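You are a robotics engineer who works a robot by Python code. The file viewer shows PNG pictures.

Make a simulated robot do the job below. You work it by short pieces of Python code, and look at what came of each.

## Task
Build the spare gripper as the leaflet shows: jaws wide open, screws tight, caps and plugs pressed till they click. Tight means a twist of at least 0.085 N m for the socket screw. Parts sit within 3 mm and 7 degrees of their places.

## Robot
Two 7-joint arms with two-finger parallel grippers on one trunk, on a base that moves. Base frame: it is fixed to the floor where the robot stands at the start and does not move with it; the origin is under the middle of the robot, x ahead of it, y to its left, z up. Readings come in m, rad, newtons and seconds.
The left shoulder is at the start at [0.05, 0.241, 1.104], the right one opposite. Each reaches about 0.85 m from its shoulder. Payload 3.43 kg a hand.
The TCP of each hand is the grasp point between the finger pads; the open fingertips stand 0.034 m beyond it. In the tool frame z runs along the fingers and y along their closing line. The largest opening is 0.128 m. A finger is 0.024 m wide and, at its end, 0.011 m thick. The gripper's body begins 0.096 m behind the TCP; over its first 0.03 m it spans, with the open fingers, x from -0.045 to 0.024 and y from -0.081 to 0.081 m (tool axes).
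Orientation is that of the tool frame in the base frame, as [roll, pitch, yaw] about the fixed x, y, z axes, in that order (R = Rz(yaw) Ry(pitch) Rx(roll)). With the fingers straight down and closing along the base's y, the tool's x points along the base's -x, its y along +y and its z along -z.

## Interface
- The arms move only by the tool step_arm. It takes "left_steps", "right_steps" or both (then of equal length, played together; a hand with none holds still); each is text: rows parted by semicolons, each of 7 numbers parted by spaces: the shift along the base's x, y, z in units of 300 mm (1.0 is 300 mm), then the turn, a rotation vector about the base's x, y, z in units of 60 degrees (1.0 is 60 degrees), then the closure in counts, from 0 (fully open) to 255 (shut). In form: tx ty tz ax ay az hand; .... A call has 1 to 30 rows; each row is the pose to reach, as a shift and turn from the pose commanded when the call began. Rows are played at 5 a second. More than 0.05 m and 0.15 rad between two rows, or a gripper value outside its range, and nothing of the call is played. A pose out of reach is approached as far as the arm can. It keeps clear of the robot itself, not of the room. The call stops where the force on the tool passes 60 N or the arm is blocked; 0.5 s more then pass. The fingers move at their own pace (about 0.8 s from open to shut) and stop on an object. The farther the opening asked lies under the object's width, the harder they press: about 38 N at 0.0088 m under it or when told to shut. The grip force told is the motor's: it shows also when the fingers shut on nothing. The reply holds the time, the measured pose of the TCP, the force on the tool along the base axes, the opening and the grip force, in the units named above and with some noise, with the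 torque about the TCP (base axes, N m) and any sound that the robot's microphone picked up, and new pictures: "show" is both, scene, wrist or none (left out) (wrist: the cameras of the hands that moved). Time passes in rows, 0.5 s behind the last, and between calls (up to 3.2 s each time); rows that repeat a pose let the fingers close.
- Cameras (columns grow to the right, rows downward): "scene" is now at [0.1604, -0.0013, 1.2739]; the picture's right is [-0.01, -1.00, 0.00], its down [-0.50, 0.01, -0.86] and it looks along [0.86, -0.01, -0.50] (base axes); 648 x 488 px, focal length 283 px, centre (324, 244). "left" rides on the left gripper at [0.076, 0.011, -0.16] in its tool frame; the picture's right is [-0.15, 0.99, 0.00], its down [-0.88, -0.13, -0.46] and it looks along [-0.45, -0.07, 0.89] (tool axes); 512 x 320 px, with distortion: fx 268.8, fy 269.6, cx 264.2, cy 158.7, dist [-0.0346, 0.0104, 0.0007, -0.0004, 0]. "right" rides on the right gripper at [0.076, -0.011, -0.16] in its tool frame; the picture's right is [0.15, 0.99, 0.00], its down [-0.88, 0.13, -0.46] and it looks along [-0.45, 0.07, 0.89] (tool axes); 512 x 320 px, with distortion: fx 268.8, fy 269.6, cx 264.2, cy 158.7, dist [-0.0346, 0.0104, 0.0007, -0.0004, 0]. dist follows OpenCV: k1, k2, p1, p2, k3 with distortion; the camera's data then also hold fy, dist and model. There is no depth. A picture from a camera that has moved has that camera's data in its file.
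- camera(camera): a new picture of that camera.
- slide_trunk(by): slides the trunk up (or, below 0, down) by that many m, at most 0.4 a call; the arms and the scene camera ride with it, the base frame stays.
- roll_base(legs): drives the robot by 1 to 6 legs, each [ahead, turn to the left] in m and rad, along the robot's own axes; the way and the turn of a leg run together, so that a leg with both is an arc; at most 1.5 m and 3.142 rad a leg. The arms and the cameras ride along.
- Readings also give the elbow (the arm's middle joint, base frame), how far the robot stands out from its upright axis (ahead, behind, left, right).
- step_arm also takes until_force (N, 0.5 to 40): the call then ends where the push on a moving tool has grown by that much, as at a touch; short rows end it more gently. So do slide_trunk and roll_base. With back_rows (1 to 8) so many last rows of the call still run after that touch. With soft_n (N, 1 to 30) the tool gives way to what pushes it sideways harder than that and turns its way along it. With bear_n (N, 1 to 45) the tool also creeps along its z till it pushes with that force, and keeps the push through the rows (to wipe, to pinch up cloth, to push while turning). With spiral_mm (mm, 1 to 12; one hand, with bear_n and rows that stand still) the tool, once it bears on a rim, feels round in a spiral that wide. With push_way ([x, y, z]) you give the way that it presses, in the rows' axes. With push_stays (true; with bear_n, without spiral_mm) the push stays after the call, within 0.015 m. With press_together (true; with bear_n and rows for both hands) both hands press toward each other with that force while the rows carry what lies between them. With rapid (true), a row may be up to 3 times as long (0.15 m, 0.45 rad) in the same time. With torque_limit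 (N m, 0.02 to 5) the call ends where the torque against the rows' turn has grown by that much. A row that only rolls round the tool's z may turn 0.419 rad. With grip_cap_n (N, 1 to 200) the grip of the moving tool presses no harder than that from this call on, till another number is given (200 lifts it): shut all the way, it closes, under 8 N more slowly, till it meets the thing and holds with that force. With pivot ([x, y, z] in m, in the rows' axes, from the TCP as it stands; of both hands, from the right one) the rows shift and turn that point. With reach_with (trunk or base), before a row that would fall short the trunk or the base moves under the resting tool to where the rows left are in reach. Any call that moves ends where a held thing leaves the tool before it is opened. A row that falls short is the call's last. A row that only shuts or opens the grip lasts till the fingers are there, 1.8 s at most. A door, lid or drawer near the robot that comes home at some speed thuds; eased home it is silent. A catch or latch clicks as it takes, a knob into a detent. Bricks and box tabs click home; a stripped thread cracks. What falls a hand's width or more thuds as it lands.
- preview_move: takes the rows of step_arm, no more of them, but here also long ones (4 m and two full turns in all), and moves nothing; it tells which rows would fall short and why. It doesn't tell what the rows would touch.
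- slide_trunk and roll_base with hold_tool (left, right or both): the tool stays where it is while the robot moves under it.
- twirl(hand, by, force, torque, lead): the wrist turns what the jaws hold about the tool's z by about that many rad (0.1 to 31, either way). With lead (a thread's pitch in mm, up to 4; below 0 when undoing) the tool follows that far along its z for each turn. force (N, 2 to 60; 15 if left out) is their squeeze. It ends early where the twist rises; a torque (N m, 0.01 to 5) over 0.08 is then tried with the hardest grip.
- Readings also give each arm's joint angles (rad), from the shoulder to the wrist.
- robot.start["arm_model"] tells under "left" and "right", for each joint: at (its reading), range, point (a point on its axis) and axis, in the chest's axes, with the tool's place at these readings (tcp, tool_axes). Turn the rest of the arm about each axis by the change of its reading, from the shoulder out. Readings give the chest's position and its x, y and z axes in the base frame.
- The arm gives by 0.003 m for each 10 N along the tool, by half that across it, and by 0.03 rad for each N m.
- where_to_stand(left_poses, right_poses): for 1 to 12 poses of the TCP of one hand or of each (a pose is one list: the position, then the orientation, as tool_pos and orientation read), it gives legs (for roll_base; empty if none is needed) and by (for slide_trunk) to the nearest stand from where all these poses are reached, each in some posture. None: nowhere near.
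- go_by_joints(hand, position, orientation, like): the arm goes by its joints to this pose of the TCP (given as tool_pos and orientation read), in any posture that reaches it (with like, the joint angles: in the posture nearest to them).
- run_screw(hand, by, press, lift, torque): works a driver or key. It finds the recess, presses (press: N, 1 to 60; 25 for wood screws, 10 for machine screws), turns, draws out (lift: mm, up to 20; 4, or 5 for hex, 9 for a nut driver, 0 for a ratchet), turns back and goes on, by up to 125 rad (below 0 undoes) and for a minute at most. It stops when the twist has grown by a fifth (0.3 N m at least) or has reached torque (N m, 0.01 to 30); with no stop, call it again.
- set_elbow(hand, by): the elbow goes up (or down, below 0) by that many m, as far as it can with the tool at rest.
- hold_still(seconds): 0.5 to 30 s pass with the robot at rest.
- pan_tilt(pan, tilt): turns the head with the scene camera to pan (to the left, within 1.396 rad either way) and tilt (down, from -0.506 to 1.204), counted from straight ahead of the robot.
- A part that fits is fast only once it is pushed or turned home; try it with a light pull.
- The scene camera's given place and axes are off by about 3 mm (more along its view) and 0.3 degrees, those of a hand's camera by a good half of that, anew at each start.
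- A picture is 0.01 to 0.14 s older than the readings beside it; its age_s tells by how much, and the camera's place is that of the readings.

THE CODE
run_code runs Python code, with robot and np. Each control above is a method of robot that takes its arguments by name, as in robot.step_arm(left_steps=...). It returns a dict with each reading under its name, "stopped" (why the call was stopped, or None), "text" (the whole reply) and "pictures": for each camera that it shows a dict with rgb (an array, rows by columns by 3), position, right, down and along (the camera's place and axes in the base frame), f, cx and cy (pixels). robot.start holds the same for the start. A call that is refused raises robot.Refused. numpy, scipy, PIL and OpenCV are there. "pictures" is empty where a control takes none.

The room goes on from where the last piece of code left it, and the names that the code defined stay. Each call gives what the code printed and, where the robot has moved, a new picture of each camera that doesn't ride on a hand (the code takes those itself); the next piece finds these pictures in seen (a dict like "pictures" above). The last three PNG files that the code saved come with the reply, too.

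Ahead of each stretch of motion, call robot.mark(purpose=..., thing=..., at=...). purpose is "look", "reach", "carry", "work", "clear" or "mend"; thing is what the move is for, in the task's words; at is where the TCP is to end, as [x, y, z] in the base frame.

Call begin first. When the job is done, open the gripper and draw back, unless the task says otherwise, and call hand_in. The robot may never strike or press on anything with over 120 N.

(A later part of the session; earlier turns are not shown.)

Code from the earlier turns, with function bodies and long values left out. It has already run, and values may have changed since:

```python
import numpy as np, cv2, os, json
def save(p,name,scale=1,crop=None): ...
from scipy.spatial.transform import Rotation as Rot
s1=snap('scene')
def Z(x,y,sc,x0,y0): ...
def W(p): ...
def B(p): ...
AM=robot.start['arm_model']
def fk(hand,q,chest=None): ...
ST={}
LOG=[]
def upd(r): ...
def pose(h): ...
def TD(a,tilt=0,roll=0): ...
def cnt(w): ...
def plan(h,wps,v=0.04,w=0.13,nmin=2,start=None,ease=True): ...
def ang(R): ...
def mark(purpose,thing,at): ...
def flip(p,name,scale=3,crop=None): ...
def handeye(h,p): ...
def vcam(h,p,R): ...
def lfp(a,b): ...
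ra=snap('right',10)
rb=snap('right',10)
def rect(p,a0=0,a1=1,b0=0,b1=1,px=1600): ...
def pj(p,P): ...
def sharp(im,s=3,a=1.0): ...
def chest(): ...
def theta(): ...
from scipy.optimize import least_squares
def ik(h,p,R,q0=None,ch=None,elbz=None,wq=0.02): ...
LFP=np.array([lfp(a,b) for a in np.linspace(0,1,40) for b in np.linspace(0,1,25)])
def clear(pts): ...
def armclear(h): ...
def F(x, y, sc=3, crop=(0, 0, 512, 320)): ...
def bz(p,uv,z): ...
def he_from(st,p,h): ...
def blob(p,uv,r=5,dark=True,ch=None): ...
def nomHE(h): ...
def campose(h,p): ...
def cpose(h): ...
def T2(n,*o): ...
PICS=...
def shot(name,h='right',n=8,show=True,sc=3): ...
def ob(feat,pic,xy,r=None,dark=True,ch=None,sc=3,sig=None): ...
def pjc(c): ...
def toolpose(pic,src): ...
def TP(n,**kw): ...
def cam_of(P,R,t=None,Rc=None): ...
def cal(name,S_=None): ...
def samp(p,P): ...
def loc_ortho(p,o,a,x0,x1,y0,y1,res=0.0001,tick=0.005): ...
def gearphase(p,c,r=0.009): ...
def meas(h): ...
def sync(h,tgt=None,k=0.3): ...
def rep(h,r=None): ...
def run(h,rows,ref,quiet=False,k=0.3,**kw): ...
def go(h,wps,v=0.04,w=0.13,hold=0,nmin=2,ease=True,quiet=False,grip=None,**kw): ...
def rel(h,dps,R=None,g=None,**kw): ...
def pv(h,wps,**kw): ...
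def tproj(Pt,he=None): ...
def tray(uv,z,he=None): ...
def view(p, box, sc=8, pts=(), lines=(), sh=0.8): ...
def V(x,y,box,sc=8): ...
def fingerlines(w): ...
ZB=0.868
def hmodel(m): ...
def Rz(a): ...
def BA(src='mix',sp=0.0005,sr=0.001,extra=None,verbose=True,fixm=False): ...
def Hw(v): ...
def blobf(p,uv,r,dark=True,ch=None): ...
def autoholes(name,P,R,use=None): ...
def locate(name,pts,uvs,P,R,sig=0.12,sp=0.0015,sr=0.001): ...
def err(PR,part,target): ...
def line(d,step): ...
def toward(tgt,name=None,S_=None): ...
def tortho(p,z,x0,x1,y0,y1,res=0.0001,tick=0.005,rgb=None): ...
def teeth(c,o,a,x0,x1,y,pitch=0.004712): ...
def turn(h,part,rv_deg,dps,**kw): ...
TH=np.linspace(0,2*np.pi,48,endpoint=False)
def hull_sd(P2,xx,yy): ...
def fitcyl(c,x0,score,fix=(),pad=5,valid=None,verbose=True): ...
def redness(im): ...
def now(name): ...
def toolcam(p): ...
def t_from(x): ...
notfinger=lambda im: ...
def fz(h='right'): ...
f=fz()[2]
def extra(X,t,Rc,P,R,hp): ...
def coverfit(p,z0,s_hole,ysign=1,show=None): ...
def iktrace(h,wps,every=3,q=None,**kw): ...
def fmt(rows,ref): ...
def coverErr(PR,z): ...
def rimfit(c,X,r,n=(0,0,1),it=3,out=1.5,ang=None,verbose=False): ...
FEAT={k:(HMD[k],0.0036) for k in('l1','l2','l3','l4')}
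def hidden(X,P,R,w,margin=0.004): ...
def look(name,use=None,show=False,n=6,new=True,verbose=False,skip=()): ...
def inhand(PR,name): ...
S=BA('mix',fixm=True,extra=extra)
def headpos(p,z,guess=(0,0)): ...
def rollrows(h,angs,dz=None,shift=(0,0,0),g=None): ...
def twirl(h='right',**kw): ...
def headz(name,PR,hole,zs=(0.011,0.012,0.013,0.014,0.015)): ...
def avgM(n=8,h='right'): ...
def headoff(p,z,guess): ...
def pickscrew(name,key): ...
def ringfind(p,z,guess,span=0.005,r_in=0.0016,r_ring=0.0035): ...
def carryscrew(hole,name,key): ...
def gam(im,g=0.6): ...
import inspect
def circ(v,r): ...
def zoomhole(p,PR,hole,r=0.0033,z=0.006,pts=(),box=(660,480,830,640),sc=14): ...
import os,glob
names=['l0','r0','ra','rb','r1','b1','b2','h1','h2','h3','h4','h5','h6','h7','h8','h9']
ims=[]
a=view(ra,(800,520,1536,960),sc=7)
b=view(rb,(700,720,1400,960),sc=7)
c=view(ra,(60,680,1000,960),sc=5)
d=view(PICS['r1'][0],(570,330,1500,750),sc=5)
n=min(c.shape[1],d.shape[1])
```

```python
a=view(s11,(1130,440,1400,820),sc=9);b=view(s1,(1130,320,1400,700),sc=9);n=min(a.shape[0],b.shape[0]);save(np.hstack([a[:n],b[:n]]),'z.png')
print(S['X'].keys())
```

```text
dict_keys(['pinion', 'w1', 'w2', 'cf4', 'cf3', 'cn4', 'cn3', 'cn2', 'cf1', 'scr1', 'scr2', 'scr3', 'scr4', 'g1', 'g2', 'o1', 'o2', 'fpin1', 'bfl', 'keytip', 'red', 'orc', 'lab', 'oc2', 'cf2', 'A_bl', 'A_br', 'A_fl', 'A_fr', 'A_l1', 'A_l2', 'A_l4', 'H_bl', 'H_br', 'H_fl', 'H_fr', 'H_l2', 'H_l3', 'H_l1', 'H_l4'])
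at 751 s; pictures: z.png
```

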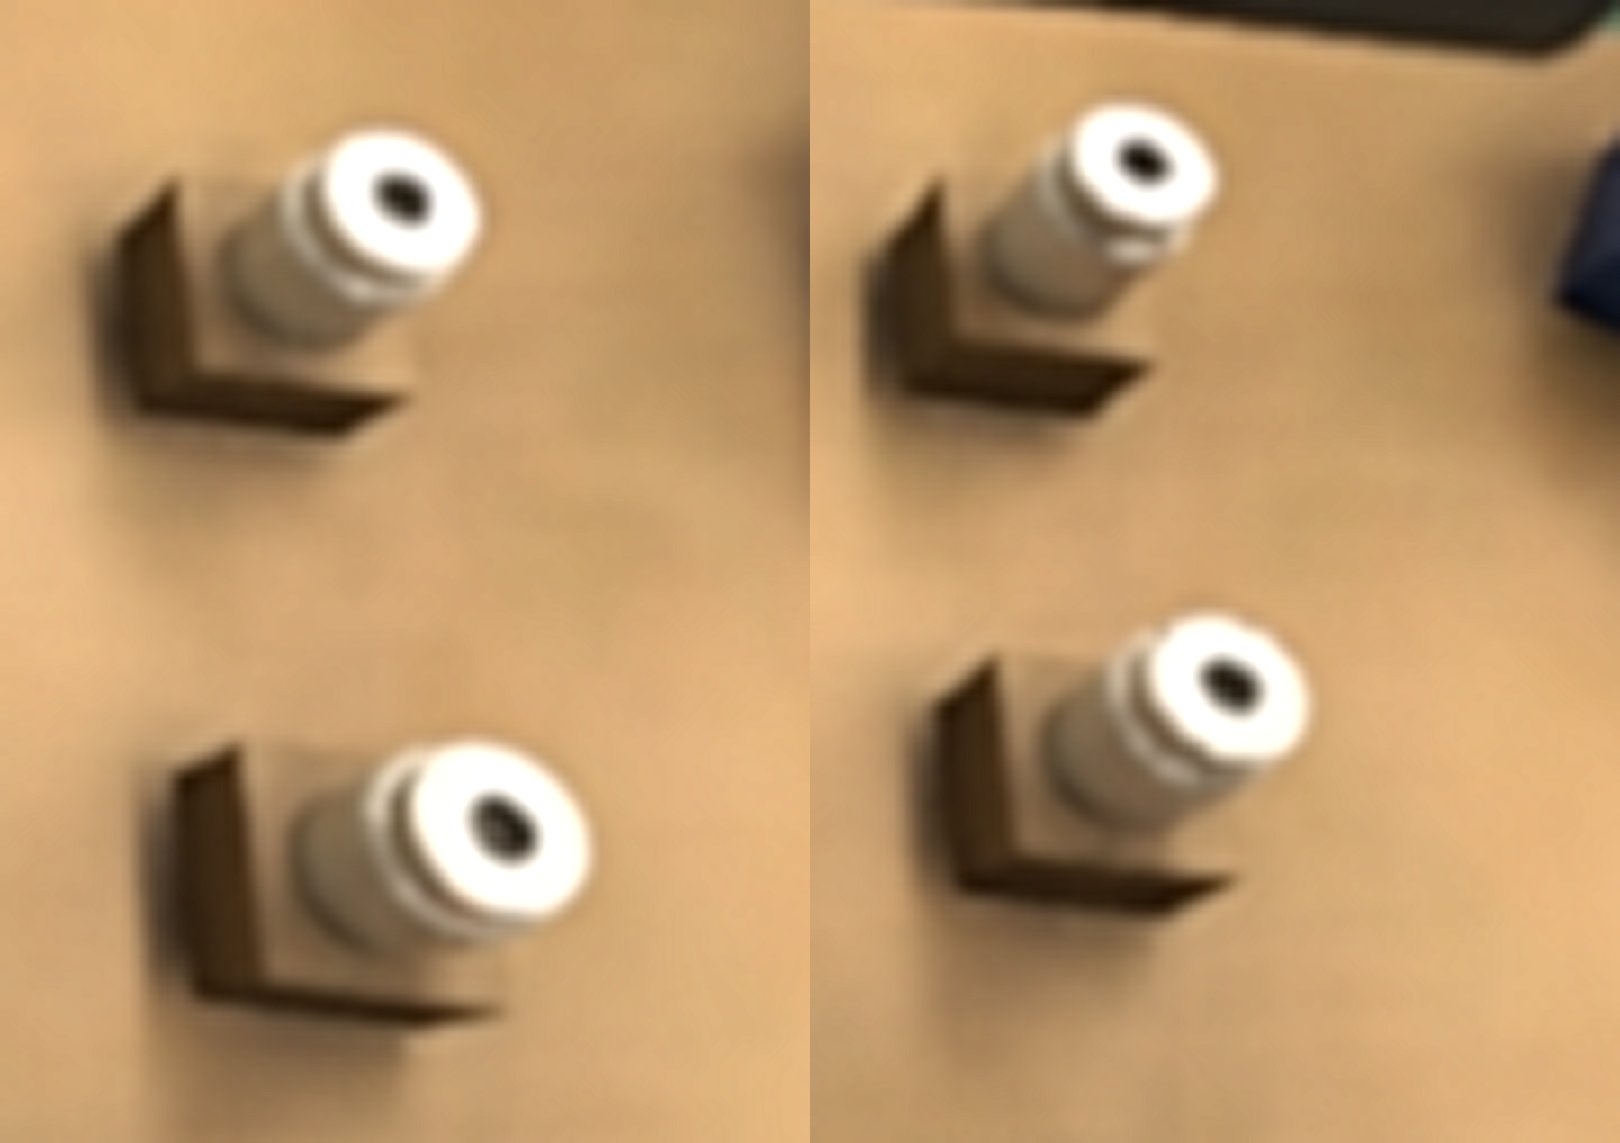

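```python
def circ(c,r): return np.array(c,float)+r*np.c_[np.cos(TH),np.sin(TH),0*TH]
def circH(v,r): return np.array([Hw(x) for x in circ(v,r)]+[Hw(circ(v,r)[0])])
def zoomhole(p,PR,hole,r=0.0033,z=0.006,pts=(),box=(660,480,830,640),sc=14):
    c=dict(cam_of(*PR),rgb=p['rgb']);l1=pj(c,W(circH([hole[0],hole[1],z],r)))
    return gam(np.hstack([view(p,box,sc=sc),view(p,box,sc=sc,lines=[l1],pts=[tproj(q) for q in pts])]))
print(np.round(AM['right']['range'],2));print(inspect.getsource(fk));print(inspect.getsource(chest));print(chest())
P,T,pts=fk('right',ST['right_joint angles'],chest());print(np.round(pts,3),P)
P,T,pts=fk('left',ST['left_joint angles'],chest());print(np.round(pts,3),P)
print(LOG[-1]['text'])
```

```text
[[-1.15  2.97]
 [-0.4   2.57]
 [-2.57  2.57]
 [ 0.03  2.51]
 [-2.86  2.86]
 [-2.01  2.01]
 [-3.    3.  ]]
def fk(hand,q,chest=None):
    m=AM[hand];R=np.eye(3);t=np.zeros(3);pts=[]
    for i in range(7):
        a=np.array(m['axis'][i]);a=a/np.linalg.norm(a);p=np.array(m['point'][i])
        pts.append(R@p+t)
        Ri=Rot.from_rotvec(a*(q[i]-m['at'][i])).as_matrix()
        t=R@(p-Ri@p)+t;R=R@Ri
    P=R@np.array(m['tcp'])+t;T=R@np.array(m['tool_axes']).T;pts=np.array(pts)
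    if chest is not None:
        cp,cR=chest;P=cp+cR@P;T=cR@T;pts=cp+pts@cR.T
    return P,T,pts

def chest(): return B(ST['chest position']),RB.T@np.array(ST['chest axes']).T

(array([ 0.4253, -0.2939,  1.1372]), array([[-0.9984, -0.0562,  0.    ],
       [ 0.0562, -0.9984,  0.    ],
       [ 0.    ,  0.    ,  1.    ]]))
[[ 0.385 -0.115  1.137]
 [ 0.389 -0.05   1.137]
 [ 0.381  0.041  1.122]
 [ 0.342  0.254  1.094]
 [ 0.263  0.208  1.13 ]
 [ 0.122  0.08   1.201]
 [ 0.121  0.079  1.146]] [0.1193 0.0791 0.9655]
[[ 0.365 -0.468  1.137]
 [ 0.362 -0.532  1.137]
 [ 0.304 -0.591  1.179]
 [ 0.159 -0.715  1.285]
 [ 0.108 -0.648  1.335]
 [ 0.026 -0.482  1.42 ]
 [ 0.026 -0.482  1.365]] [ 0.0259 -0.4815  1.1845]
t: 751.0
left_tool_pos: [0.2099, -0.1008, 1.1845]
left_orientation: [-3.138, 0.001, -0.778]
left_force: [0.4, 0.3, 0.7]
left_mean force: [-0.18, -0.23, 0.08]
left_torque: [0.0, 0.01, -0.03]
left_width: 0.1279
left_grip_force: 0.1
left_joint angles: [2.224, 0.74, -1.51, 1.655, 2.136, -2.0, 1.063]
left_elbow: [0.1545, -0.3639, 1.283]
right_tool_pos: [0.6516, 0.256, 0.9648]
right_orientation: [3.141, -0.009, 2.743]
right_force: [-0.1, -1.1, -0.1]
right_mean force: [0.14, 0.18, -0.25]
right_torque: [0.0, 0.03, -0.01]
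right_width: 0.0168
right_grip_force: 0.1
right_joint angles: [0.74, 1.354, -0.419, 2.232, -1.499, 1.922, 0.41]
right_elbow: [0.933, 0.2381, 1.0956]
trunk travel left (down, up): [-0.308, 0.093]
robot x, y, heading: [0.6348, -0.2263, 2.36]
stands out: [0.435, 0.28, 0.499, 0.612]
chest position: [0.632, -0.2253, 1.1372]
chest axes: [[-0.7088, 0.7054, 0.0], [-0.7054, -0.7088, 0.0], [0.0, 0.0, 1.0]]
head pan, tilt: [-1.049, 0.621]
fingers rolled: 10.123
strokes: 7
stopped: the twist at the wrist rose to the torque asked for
at 751 s; pictures: none, as the robot has not moved
```

```python
RG=np.array(AM['right']['range'])
def shifted(x,dz=0,dth=0):
    c,R=chest();return (c+R[:,0]*x+[0,0,dz],Rz(np.radians(dth))@R)
def best(p,R,ch,seeds=None,free7=True):
    out=[]
    for q0 in (seeds or [[1,1.7,-0.8,2,-1.3,1.6,-1]]):
        def f(q):
            P,T,pts=fk('right',q,ch);m=np.minimum(q-RG[:,0],RG[:,1]-q);m[3]=min(q[3]+0.1,RG[3,1]-q[3])
            return np.r_[(P-p)*100,Rot.from_matrix(T@R.T).as_rotvec()*30,np.exp(-m*4)]
        s=least_squares(f,np.clip(q0,RG[:,0]+.01,RG[:,1]-.01),bounds=(RG[:,0],RG[:,1]),max_nfev=60)
        P,T,pts=fk('right',s.x,ch);m=np.minimum(s.x-RG[:,0],RG[:,1]-s.x)
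        out.append((np.linalg.norm(P-p)>0.002,-m.min(),s.x,pts))
    o=min(out,key=lambda o:o[:2]);return (-9 if o[0] else -o[1]),o[2],o[3]
TP={'w1':([0.5243,0.367,0.92],TD(0)),'w2':([0.5826,0.367,0.92],TD(0)),'o1':([0.4085,0.367,0.92],TD(0)),'g2':([0.5835,0.4475,0.93],TD(0)),'f2':([0.6,0.28,0.93],TD(0)),
'l1':([0.083,0.047,0.94],TD(90)),'l4':([0.209,0.047,0.94],TD(90)),'l4h':([0.209,0.047,1.02],TD(90)),'postL':([0.077,0.11,1.0],TD(90)),'postRh':([0.215,0.11,1.08],TD(90)),'oc2':([0.187,0.4766,0.91],TD(45))}
for x in (0,-0.05,-0.1,-0.15,-0.2):
    ch=shifted(x);print(x,{k:round(best(np.array(v[0]),v[1],ch)[0],2) for k,v in TP.items()})
```

```text
0 {'w1': np.float64(0.3), 'w2': np.float64(0.38), 'o1': np.float64(0.14), 'g2': np.float64(0.36), 'f2': -9, 'l1': np.float64(0.36), 'l4': -9, 'l4h': np.float64(0.04), 'postL': np.float64(0.29), 'postRh': np.float64(0.25), 'oc2': np.float64(0.69)}
-0.05 {'w1': np.float64(0.02), 'w2': np.float64(0.32), 'o1': np.float64(0.25), 'g2': np.float64(0.32), 'f2': -9, 'l1': np.float64(0.49), 'l4': np.float64(0.1), 'l4h': np.float64(0.18), 'postL': np.float64(0.36), 'postRh': np.float64(0.38), 'oc2': np.float64(0.44)}
-0.1 {'w1': np.float64(0.11), 'w2': np.float64(0.01), 'o1': np.float64(0.38), 'g2': np.float64(0.32), 'f2': -9, 'l1': np.float64(0.51), 'l4': np.float64(0.27), 'l4h': np.float64(0.28), 'postL': np.float64(0.4), 'postRh': np.float64(0.08), 'oc2': np.float64(0.22)}
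-0.15 {'w1': np.float64(0.23), 'w2': np.float64(0.1), 'o1': np.float64(0.5), 'g2': np.float64(0.3), 'f2': -9, 'l1': np.float64(0.53), 'l4': np.float64(0.45), 'l4h': np.float64(0.35), 'postL': np.float64(0.42), 'postRh': np.float64(0.18), 'oc2': -9}
-0.2 {'w1': np.float64(0.35), 'w2': np.float64(0.22), 'o1': np.float64(0.6), 'g2': np.float64(0.39), 'f2': np.float64(0.01), 'l1': np.float64(0.53), 'l4': np.float64(0.5), 'l4h': np.float64(0.39), 'postL': np.float64(0.42), 'postRh': np.float64(0.25), 'oc2': -9}
at 751 s; pictures: none, as the robot has not moved
```

```python
res=[]
for k,(p,st) in PICS.items():
    try: c=cal(k)
    except Exception as e: continue
    for nm,X in (('f2',[0.60,0.28,0.90]),('f1',[0.457,0.41,0.91])):
        uv=pj(c,W(np.array(X)))[0]
        if 15<uv[0]<497 and 15<uv[1]<305:
            i,j=int(uv[0]),int(uv[1]);sub=p['rgb'][max(0,j-25):j+25,max(0,i-25):i+25].astype(float)
            n=int(((sub[...,2]>sub[...,0]*1.5)&(sub[...,2]>40)).sum())
            if n>150: res.append((nm,k,n,np.round(uv),np.round(B(c['position']),3)))
for r_ in sorted(res,key=lambda r:r[:2]): print(r_)
```

```text
('f1', 'b1', 557, array([180.,  40.]), array([0.392, 0.243, 1.21 ]))
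('f1', 'b2', 773, array([339.,  37.]), array([0.503, 0.308, 1.19 ]))
('f1', 'c2', 1011, array([ 22., 212.]), array([0.259, 0.227, 1.103]))
('f1', 'n11', 1671, array([135., 125.]), array([0.373, 0.497, 1.104]))
('f1', 'n12', 1573, array([141., 116.]), array([0.378, 0.496, 1.111]))
('f1', 'p1', 182, array([ 98., 202.]), array([0.271, 0.268, 1.132]))
('f1', 'p2', 973, array([323., 127.]), array([0.527, 0.329, 1.149]))
('f1', 'p3', 1364, array([338., 153.]), array([0.537, 0.334, 1.102]))
('f1', 'p4', 1710, array([352., 181.]), array([0.536, 0.334, 1.06 ]))
('f1', 'p5', 1930, array([352., 175.]), array([0.536, 0.336, 1.064]))
('f1', 's1', 1983, array([132.,  59.]), array([0.421, 0.496, 1.102]))
('f1', 's2', 2289, array([116.,  64.]), array([0.422, 0.494, 1.076]))
('f1', 's3', 1931, array([136.,  57.]), array([0.422, 0.495, 1.109]))
('f2', 'n11', 537, array([ 22., 237.]), array([0.373, 0.497, 1.104]))
('f2', 'n12', 743, array([ 27., 227.]), array([0.378, 0.496, 1.111]))
('f2', 'r1', 412, array([361., 227.]), array([ 0.821, -0.028,  1.279]))
at 751 s; pictures: none, as the robot has not moved
```

```python
def crop(k,X,half=45,sc=6,pts=(),lines=(),g=0.7):
    c=cal(k) if isinstance(k,str) else k;uv=pj(c,W(np.array(X,float)))[0];x=(511-uv[0])*3;y=(319-uv[1])*3
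    x0=np.clip(x-half*3,0,1536-half*6);y0=np.clip(y-half*3,0,960-half*6);x0=int(x0/3)*3;y0=int(y0/3)*3
    im=view(c,(x0,y0,x0+half*6,y0+half*6),sc=sc,pts=[pj(c,W(np.array(q,float))) for q in pts],lines=[pj(c,W(np.array(l,float))) for l in lines]);im=gam(im,g)
    if isinstance(k,str): cv2.putText(im,'%s %d %d'%(k,x0/3,y0/3),(3,16),0,0.6,(255,255,0),1)
    return im
ims=[crop(k,[0.457,0.41,0.91]) for k in ('b1','b2','c2','n11','p2','p4','s1','s2','p3')]
save(np.vstack([np.hstack(ims[i:i+3]) for i in (0,3,6)]),'z.png')
PICS['ra']=(ra,{});PICS['rb']=(rb,{})
ims=[crop(k,[0.60,0.28,0.90]) for k in ('n11','n12','r1','s1','s11','ra')]
save(np.vstack([np.hstack(ims[i:i+3]) for i in (0,3)]),'z1.png')
```

```text
at 751 s; pictures: z.png, z1.png
```

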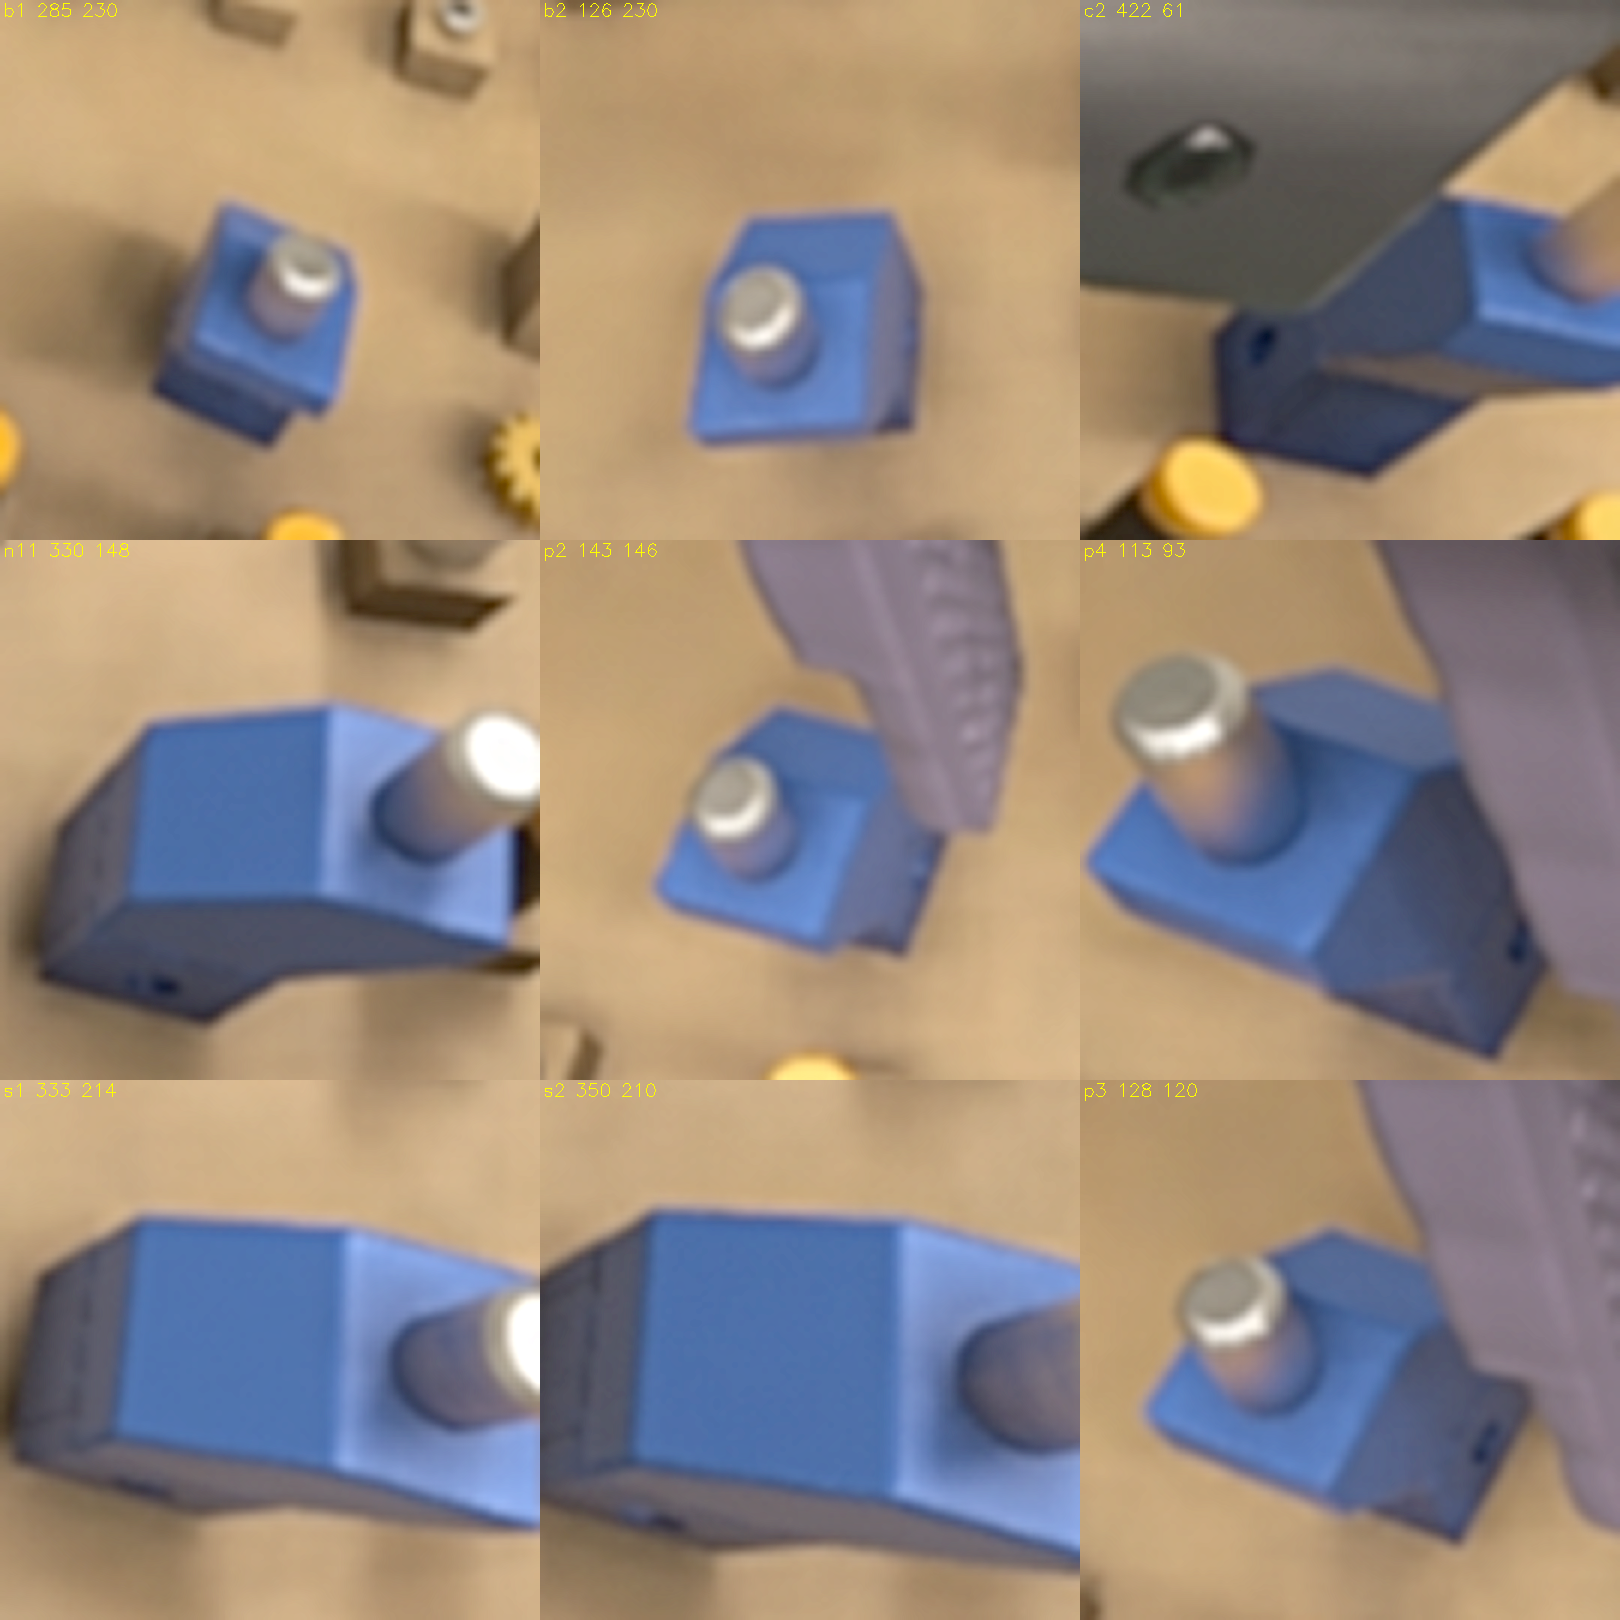

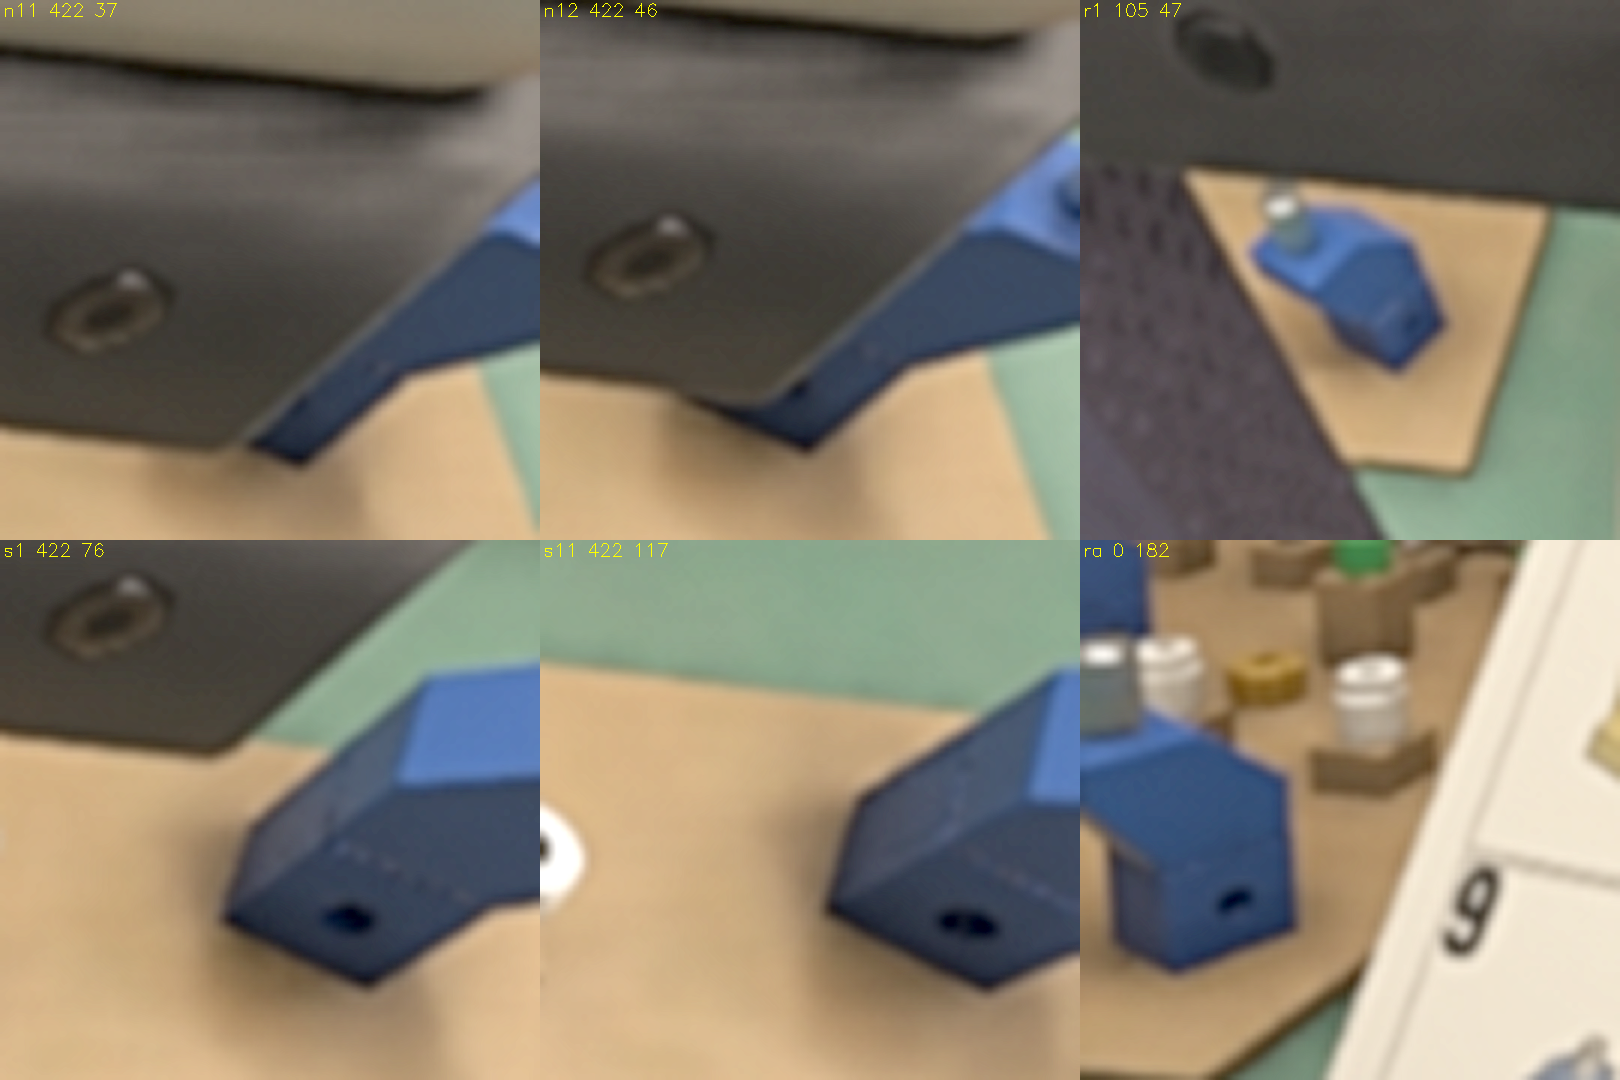

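```python
OFF={('f1','n11'):(330,148),('f1','s1'):(333,214),('f1','p3'):(128,120),('f1','p4'):(113,93),('f1','b2'):(126,230),('f1','c2'):(422,61),('f2','s1'):(422,76),('f2','s11'):(422,117),('f2','r1'):(105,47),('f2','ra'):(0,182)}
OB={('f1','n11'):[('B0',-1,42,435),('F0',-1,207,483),('F2',-1,280,437),('B1',-1,130,360),('B1',1,150,184),('TB',1,330,165),('TB',-1,323,357),('TF',-1,508,405),('B0',1,60,290),('HO',-1,155,445)],
('f1','s1'):[('B1',1,138,137),('B1',-1,115,355),('TB',1,348,148),('TB',-1,335,388),('B0',-1,15,378),('B0',1,40,198)],
('f1','p3'):[('TF',-1,65,332),('TF',1,258,412),('TB',1,325,258),('B1',-1,252,150),('F0',1,382,462),('HO',1,407,365),('PIN',0,150,215)],
('f1','p4'):[('TF',-1,7,320),('TF',1,228,410),('TB',1,338,232),('B1',-1,258,128),('F0',1,417,518),('LP',1,245,450),('F2',1,365,432),('HO',1,440,405),('PIN',0,100,153)],
('f1','b2'):[('B1',-1,210,217),('B1',1,352,210),('TF',-1,150,432),('TF',1,323,425),('F0',1,372,430),('PIN',0,220,298)],
('f1','c2'):[('F0',-1,140,440),('F0',1,292,477),('F2',-1,238,362),('TF',-1,398,315),('TB',-1,385,198),('LP',-1,378,350),('HO',-1,182,345)],
('f2','s1'):[('B0',-1,225,378),('F0',-1,370,449),('B0',1,252,290),('B1',-1,398,245),('B1',1,427,140),('F2',-1,488,368),('HO',-1,350,378)],
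('f2','s11'):[('B0',-1,287,368),('F0',-1,448,450),('B0',1,320,260),('B1',-1,490,260),('B1',1,520,133),('HO',-1,428,385)],
('f2','r1'):[('F0',1,317,373),('B0',1,367,322),('PIN',0,202,207),('TF',-1,173,250)],
('f2','ra'):[('F0',1,95,432),('B0',1,218,388),('F0',-1,35,400),('B1',1,207,238),('HO',1,155,362)]}
FN=['a','b','h1','h2','H','xb','xf','t','xp','Hp','hz']
def fpt(m,k,sg):
    a,b,h1,h2,H,xb,xf,t,xp,Hp,hz=m
    x,z={'B0':(-a,0),'F0':(a,0),'F2':(a,h2),'B1':(-a,h1),'TB':(xb,H),'TF':(xf,H),'LP':(xf,H-t),'HO':(0,hz),'PIN':(xp,Hp)}[k];return np.array([x,sg*b,z])
CAMS={k:cal(k) for _,k in OB}
keys=list(OB)
def f(x):
    m=x[:11];o=[]
    for n,(fg,k) in enumerate(keys):
        ps=x[11:14] if fg=='f1' else x[14:17];off=OFF[(fg,k)];dp=x[17+3*n:20+3*n]
        X=np.array([Rz(ps[2])@fpt(m,a_,sg)+[ps[0],ps[1],ZB]+dp for a_,sg,_,_ in OB[(fg,k)]])
        uv=np.array([[511-(off[0]+(u+.5)/6-.5),319-(off[1]+(v+.5)/6-.5)] for _,_,u,v in OB[(fg,k)]])
        o.append(((pj(CAMS[k],W(X))-uv)/0.4).ravel());o.append(dp/(0.002 if k in('r1','ra') else 0.0007))
    return np.concatenate(o)
x0=np.r_[0.014,0.012,0.04,0.025,0.06,0.008,0.03,0.008,0.02,0.076,0.014,0.457,0.42,-1.57,0.61,0.28,-1.9,np.zeros(3*len(keys))]
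s_=least_squares(f,x0,x_scale=np.r_[np.ones(11)*1e-3,1e-3,1e-3,.05,1e-3,1e-3,.05,np.ones(3*len(keys))*1e-3],loss='soft_l1')
FM=s_.x[:11];F1=s_.x[11:14];F2=s_.x[14:17];print(dict(zip(FN,np.round(FM*1e3,1))),F1,np.degrees(F1[2]),F2,np.degrees(F2[2]),s_.fun.std())
def fwire(P,R,m=None):
    m=FM if m is None else m;ks=['B0','F0','F2','LP','TF','TB','B1','B0']
    L=[[P+R@fpt(m,k,sg) for k in ks] for sg in(-1,1)]+[[P+R@fpt(m,k,-1),P+R@fpt(m,k,1)] for k in ks[:-1]]
    L.append([P+R@q for q in circ(fpt(m,'PIN',0),0.0045)]);return L
w1_=fwire(np.r_[F1[:2],ZB],Rz(F1[2]));w2_=fwire(np.r_[F2[:2],ZB],Rz(F2[2]))
ims=[crop(k,[0.457,0.41,0.91],lines=w1_) for k in ('b1','n11','p4')]+[crop(k,[0.60,0.28,0.90],lines=w2_) for k in ('r1','s1','ra')]
save(np.vstack([np.hstack(ims[i:i+3]) for i in (0,3)]),'z1.png')
```

```text
Traceback (most recent call last):
  File "code143", line 16, in <module>
    CAMS={k:cal(k) for _,k in OB}
            ~~~^^^
  File "code33", line 9, in cal
    else: P,R=campose('right',p)
              ~~~~~~~^^^^^^^^^^^
  File "code22", line 13, in campose
    return B(p['position'])-R@t,R
           ~^^^^^^^^^^^^^^^
  File "code8", line 7, in B
    def B(p): return (np.asarray(p,float)-OB)@RB      # base -> bench
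                      ~~~~~~~~~~~~~~~~~~~^~~
TypeError: unsupported operand type(s) for -: 'float' and 'dict'
at 751 s; pictures: none, as the robot has not moved
```

```python
FOB=OB
OB=np.array([*(np.array([0.5188,0.2874])-0.014*np.array([np.cos(0.844),np.sin(0.844)])),0]);print(chest()[0],meas('right')[0])
import dis,types
def gl(code):
    s={i.argval for i in dis.get_instructions(code) if i.opname=='LOAD_GLOBAL'}
    for c_ in code.co_consts:
        if isinstance(c_,types.CodeType): s|=gl(c_)
    return s
used={}
for k,v in list(globals().items()):
    if isinstance(v,types.FunctionType) and v.__code__.co_filename.startswith('code'):
        for g_ in gl(v.__code__):
            if g_ in globals() and not isinstance(globals()[g_],(types.FunctionType,types.ModuleType,type)): used.setdefault(g_,[]).append(k)
print({k:v[:4] for k,v in used.items()})
```

```text
[ 0.4253 -0.2939  1.1372] [0.1197 0.0789 0.9652]
{'U': ['sd'], 'nl': ['sd'], 'N': ['sd'], 'robot': ['snap', 'run', 'pv', 'mark'], 'RB': ['W', 'B', 'pose', 'fmt'], 'OB': ['W', 'B'], 'AM': ['fk', 'ik'], 'LOG': ['upd'], 'ST': ['upd', 'pose', 'rep', 'chest'], 'GR': ['plan', 'run', 'rel', 'turn'], 'CMD': ['go', 'pv', 'sync', 'rel'], 'HE': ['vcam', 'campose'], 'INTR': ['vcam', 'pjc', 'cam_of', 'tray'], 'LF': ['lfp'], 'LFP': ['clear'], 'PICS': ['shot', 'ob', 'toolpose', 'BA'], 'OBS': ['ob', 'BA'], 'HE0': ['BA'], 'HM0': ['BA'], 'HEC': ['cam_of', 'tproj', 'tray', 'autoholes'], 'S': ['cal', 'toward', 'pickscrew'], 'HR': ['Hw', 'look', 'inhand'], 'HP': ['Hw', 'look', 'inhand'], 'HMD': ['autoholes'], 'FEAT': ['look'], 'TH': ['circ', 'rimfit', 'ringfind'], 'MEAN': ['fz'], 'partW': ['coverErr', 'inhand'], 'exW': ['coverErr', 'inhand'], 'HY': ['headz'], 'partS': ['carryscrew'], 'RG': ['best']}
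at 751 s; pictures: none, as the robot has not moved
```

```python
CAMS={k:cal(k) for _,k in FOB}
fkeys=list(FOB)
def ffit(x):
    m=x[:11];o=[]
    for n,(fg,k) in enumerate(fkeys):
        ps=x[11:14] if fg=='f1' else x[14:17];off=OFF[(fg,k)];dp=x[17+3*n:20+3*n]
        X=np.array([Rz(ps[2])@fpt(m,a_,sg)+[ps[0],ps[1],ZB]+dp for a_,sg,_,_ in FOB[(fg,k)]])
        uv=np.array([[511-(off[0]+(u+.5)/6-.5),319-(off[1]+(v+.5)/6-.5)] for _,_,u,v in FOB[(fg,k)]])
        o.append(((pj(CAMS[k],W(X))-uv)/0.4).ravel());o.append(dp/(0.002 if k in('r1','ra') else 0.0007))
    return np.concatenate(o)
x0=np.r_[0.014,0.012,0.04,0.025,0.06,0.008,0.03,0.008,0.02,0.076,0.014,0.457,0.42,-1.57,0.61,0.28,-1.9,np.zeros(3*len(fkeys))]
s_=least_squares(ffit,x0,x_scale=np.r_[np.ones(11)*1e-3,1e-3,1e-3,.05,1e-3,1e-3,.05,np.ones(3*len(fkeys))*1e-3],loss='soft_l1')
FM=s_.x[:11];F1=s_.x[11:14];F2=s_.x[14:17];print(dict(zip(FN,np.round(FM*1e3,1).tolist())),F1,np.degrees(F1[2]),F2,np.degrees(F2[2]),s_.fun.std())
def fwire(P,R,m=None):
    m=FM if m is None else m;ks=['B0','F0','F2','LP','TF','TB','B1','B0']
    L=[[P+R@fpt(m,k,sg) for k in ks] for sg in(-1,1)]+[[P+R@fpt(m,k,-1),P+R@fpt(m,k,1)] for k in ks[:-1]]
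    L.append([P+R@q for q in circ(fpt(m,'PIN',0),0.0045)]);return L
w1_=fwire(np.r_[F1[:2],ZB],Rz(F1[2]));w2_=fwire(np.r_[F2[:2],ZB],Rz(F2[2]))
ims=[crop(k,[0.457,0.41,0.91],lines=w1_) for k in ('b1','n11','p4')]+[crop(k,[0.60,0.28,0.90],lines=w2_) for k in ('r1','s1','ra')]
save(np.vstack([np.hstack(ims[i:i+3]) for i in (0,3)]),'z1.png')
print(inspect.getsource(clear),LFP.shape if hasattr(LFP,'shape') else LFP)
```

```text
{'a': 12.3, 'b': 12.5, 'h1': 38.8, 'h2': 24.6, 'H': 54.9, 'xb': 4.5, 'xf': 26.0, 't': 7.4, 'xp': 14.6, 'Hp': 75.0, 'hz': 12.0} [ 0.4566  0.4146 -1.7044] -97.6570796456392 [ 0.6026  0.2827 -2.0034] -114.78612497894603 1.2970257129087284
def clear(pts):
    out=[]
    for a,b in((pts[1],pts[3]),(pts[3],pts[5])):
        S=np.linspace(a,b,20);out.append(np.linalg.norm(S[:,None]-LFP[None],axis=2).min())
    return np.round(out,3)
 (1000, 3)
at 751 s; pictures: z1.png
```

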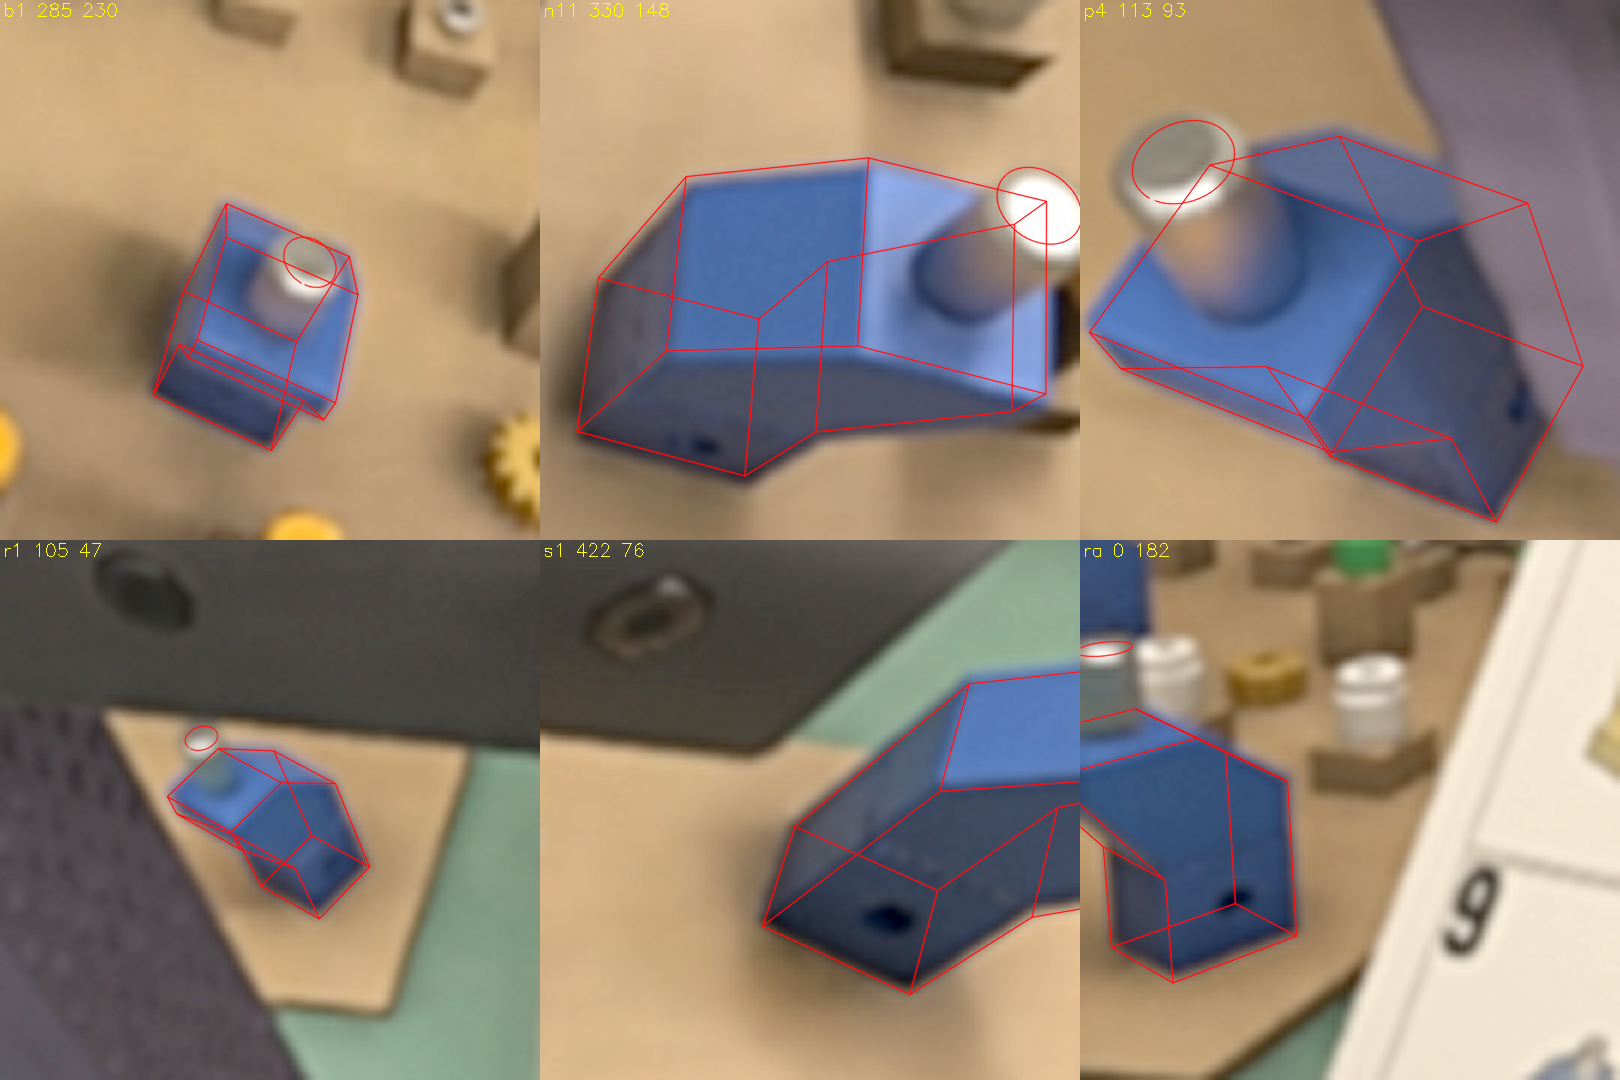

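```python
sd_=[[1,1.7,-0.8,2,-1.3,1.6,-1],[1.3,2.2,-1.5,1.2,-1.3,1.5,-2],[0.8,2.3,-1,1.8,-1.0,1.2,-2]]
TP={'w1':([0.5243,0.367,0.92],TD(90)),'w2':([0.5826,0.367,0.92],TD(90)),'g1':([0.5234,0.4475,0.93],TD(90)),'g2':([0.5835,0.4475,0.93],TD(90)),'f2':([0.6,0.28,0.92],TD(65)),'f2h':([0.6,0.28,1.0],TD(65)),
'l1':([0.083,0.047,0.94],TD(90)),'l4':([0.209,0.047,0.94],TD(90)),'postL':([0.077,0.11,0.99],TD(180)),'postLh':([0.077,0.11,1.04],TD(180)),'postRh':([0.215,0.11,1.04],TD(0)),'capL':([0.092,0.11,1.07],TD(90)),'orc':([0.4207,0.2668,0.91],TD(90))}
for x in (-0.18,-0.22,-0.25,-0.28):
    ch=shifted(x);o={}
    for k,v in TP.items():
        m,q,pts=best(np.array(v[0]),v[1],ch,sd_);o[k]='%.2f q2 %.2f q4 %.2f q7 %.1f cl %s'%(m,q[1],q[3],q[6],clear(pts))
    print(x);[print('   ',k,v) for k,v in o.items()]
```

```text
-0.18
    w1 0.30 q2 2.26 q4 1.71 q7 -2.2 cl [0.136 0.097]
    w2 0.17 q2 2.40 q4 1.72 q7 -2.3 cl [0.148 0.075]
    g1 0.47 q2 2.10 q4 1.29 q7 -2.4 cl [0.13  0.109]
    g2 0.36 q2 2.20 q4 1.31 q7 -2.5 cl [0.132 0.08 ]
    f2 -9.00 q2 2.57 q4 2.06 q7 -1.7 cl [0.126 0.087]
    f2h 0.00 q2 2.57 q4 2.03 q7 -1.7 cl [0.163 0.125]
    l1 0.53 q2 0.80 q4 1.36 q7 -1.1 cl [0.346 0.401]
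    l4 0.49 q2 1.16 q4 1.94 q7 -0.9 cl [0.291 0.296]
    postL 0.14 q2 0.85 q4 1.19 q7 -2.9 cl [0.342 0.388]
    postLh 0.11 q2 0.81 q4 1.12 q7 -2.9 cl [0.348 0.4  ]
    postRh 0.46 q2 2.10 q4 1.77 q7 0.4 cl [0.293 0.296]
    capL 0.33 q2 0.78 q4 1.15 q7 -1.4 cl [0.351 0.4  ]
    orc 0.46 q2 2.11 q4 2.02 q7 -1.7 cl [0.125 0.124]
-0.22
    w1 0.40 q2 2.17 q4 1.67 q7 -2.1 cl [0.128 0.092]
    w2 0.26 q2 2.30 q4 1.71 q7 -2.2 cl [0.136 0.069]
    g1 0.55 q2 2.02 q4 1.25 q7 -2.4 cl [0.126 0.105]
    g2 0.44 q2 2.13 q4 1.29 q7 -2.5 cl [0.126 0.078]
    f2 0.06 q2 2.50 q4 2.08 q7 -1.6 cl [0.147 0.091]
    f2h 0.09 q2 2.48 q4 2.02 q7 -1.6 cl [0.155 0.123]
    l1 0.52 q2 0.67 q4 1.12 q7 -1.2 cl [0.335 0.401]
    l4 0.51 q2 1.05 q4 1.77 q7 -0.9 cl [0.283 0.292]
    postL 0.03 q2 0.71 q4 0.93 q7 -3.0 cl [0.332 0.392]
    postLh -9.00 q2 0.67 q4 0.86 q7 -3.0 cl [0.336 0.404]
    postRh 0.39 q2 2.17 q4 1.61 q7 0.3 cl [0.291 0.296]
    capL 0.31 q2 0.63 q4 0.87 q7 -1.5 cl [0.34  0.411]
    orc 0.56 q2 2.00 q4 1.93 q7 -1.7 cl [0.123 0.122]
-0.25
    w1 0.47 q2 2.10 q4 1.63 q7 -2.1 cl [0.125 0.091]
    w2 0.33 q2 2.23 q4 1.69 q7 -2.2 cl [0.128 0.067]
    g1 0.60 q2 1.97 q4 1.20 q7 -2.4 cl [0.124 0.104]
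    g2 0.50 q2 2.07 q4 1.27 q7 -2.4 cl [0.123 0.078]
    f2 0.15 q2 2.41 q4 2.06 q7 -1.5 cl [0.137 0.087]
    f2h 0.16 q2 2.41 q4 2.01 q7 -1.5 cl [0.149 0.123]
    l1 0.50 q2 0.55 q4 0.89 q7 -1.3 cl [0.329 0.405]
    l4 0.52 q2 0.97 q4 1.64 q7 -1.0 cl [0.279 0.29 ]
    postL -9.00 q2 0.63 q4 0.80 q7 -3.0 cl [0.324 0.386]
    postLh -9.00 q2 0.61 q4 0.77 q7 -3.0 cl [0.328 0.395]
    postRh 0.35 q2 0.99 q4 1.47 q7 0.3 cl [0.275 0.28 ]
    capL 0.27 q2 0.48 q4 0.55 q7 -1.6 cl [0.334 0.428]
    orc 0.63 q2 1.94 q4 1.86 q7 -1.6 cl [0.123 0.123]
-0.28
    w1 0.53 q2 2.03 q4 1.58 q7 -2.1 cl [0.123 0.091]
    w2 0.41 q2 2.16 q4 1.66 q7 -2.1 cl [0.123 0.067]
    g1 0.64 q2 1.92 q4 1.15 q7 -2.3 cl [0.122 0.102]
    g2 0.55 q2 2.01 q4 1.23 q7 -2.4 cl [0.12  0.078]
    f2 0.24 q2 2.33 q4 2.04 q7 -1.5 cl [0.128 0.083]
    f2h 0.23 q2 2.34 q4 1.99 q7 -1.5 cl [0.144 0.125]
    l1 0.46 q2 0.39 q4 0.56 q7 -1.5 cl [0.327 0.418]
    l4 0.53 q2 0.89 q4 1.49 q7 -1.1 cl [0.276 0.29 ]
    postL -9.00 q2 0.57 q4 0.72 q7 -3.0 cl [0.317 0.376]
    postLh -9.00 q2 0.55 q4 0.70 q7 -3.0 cl [0.321 0.384]
    postRh 0.36 q2 0.90 q4 1.32 q7 0.3 cl [0.278 0.285]
    capL -9.00 q2 0.31 q4 0.17 q7 -1.8 cl [0.33  0.446]
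    orc 0.67 q2 1.89 q4 1.78 q7 -1.6 cl [0.124 0.123]
at 751 s; pictures: none, as the robot has not moved
```

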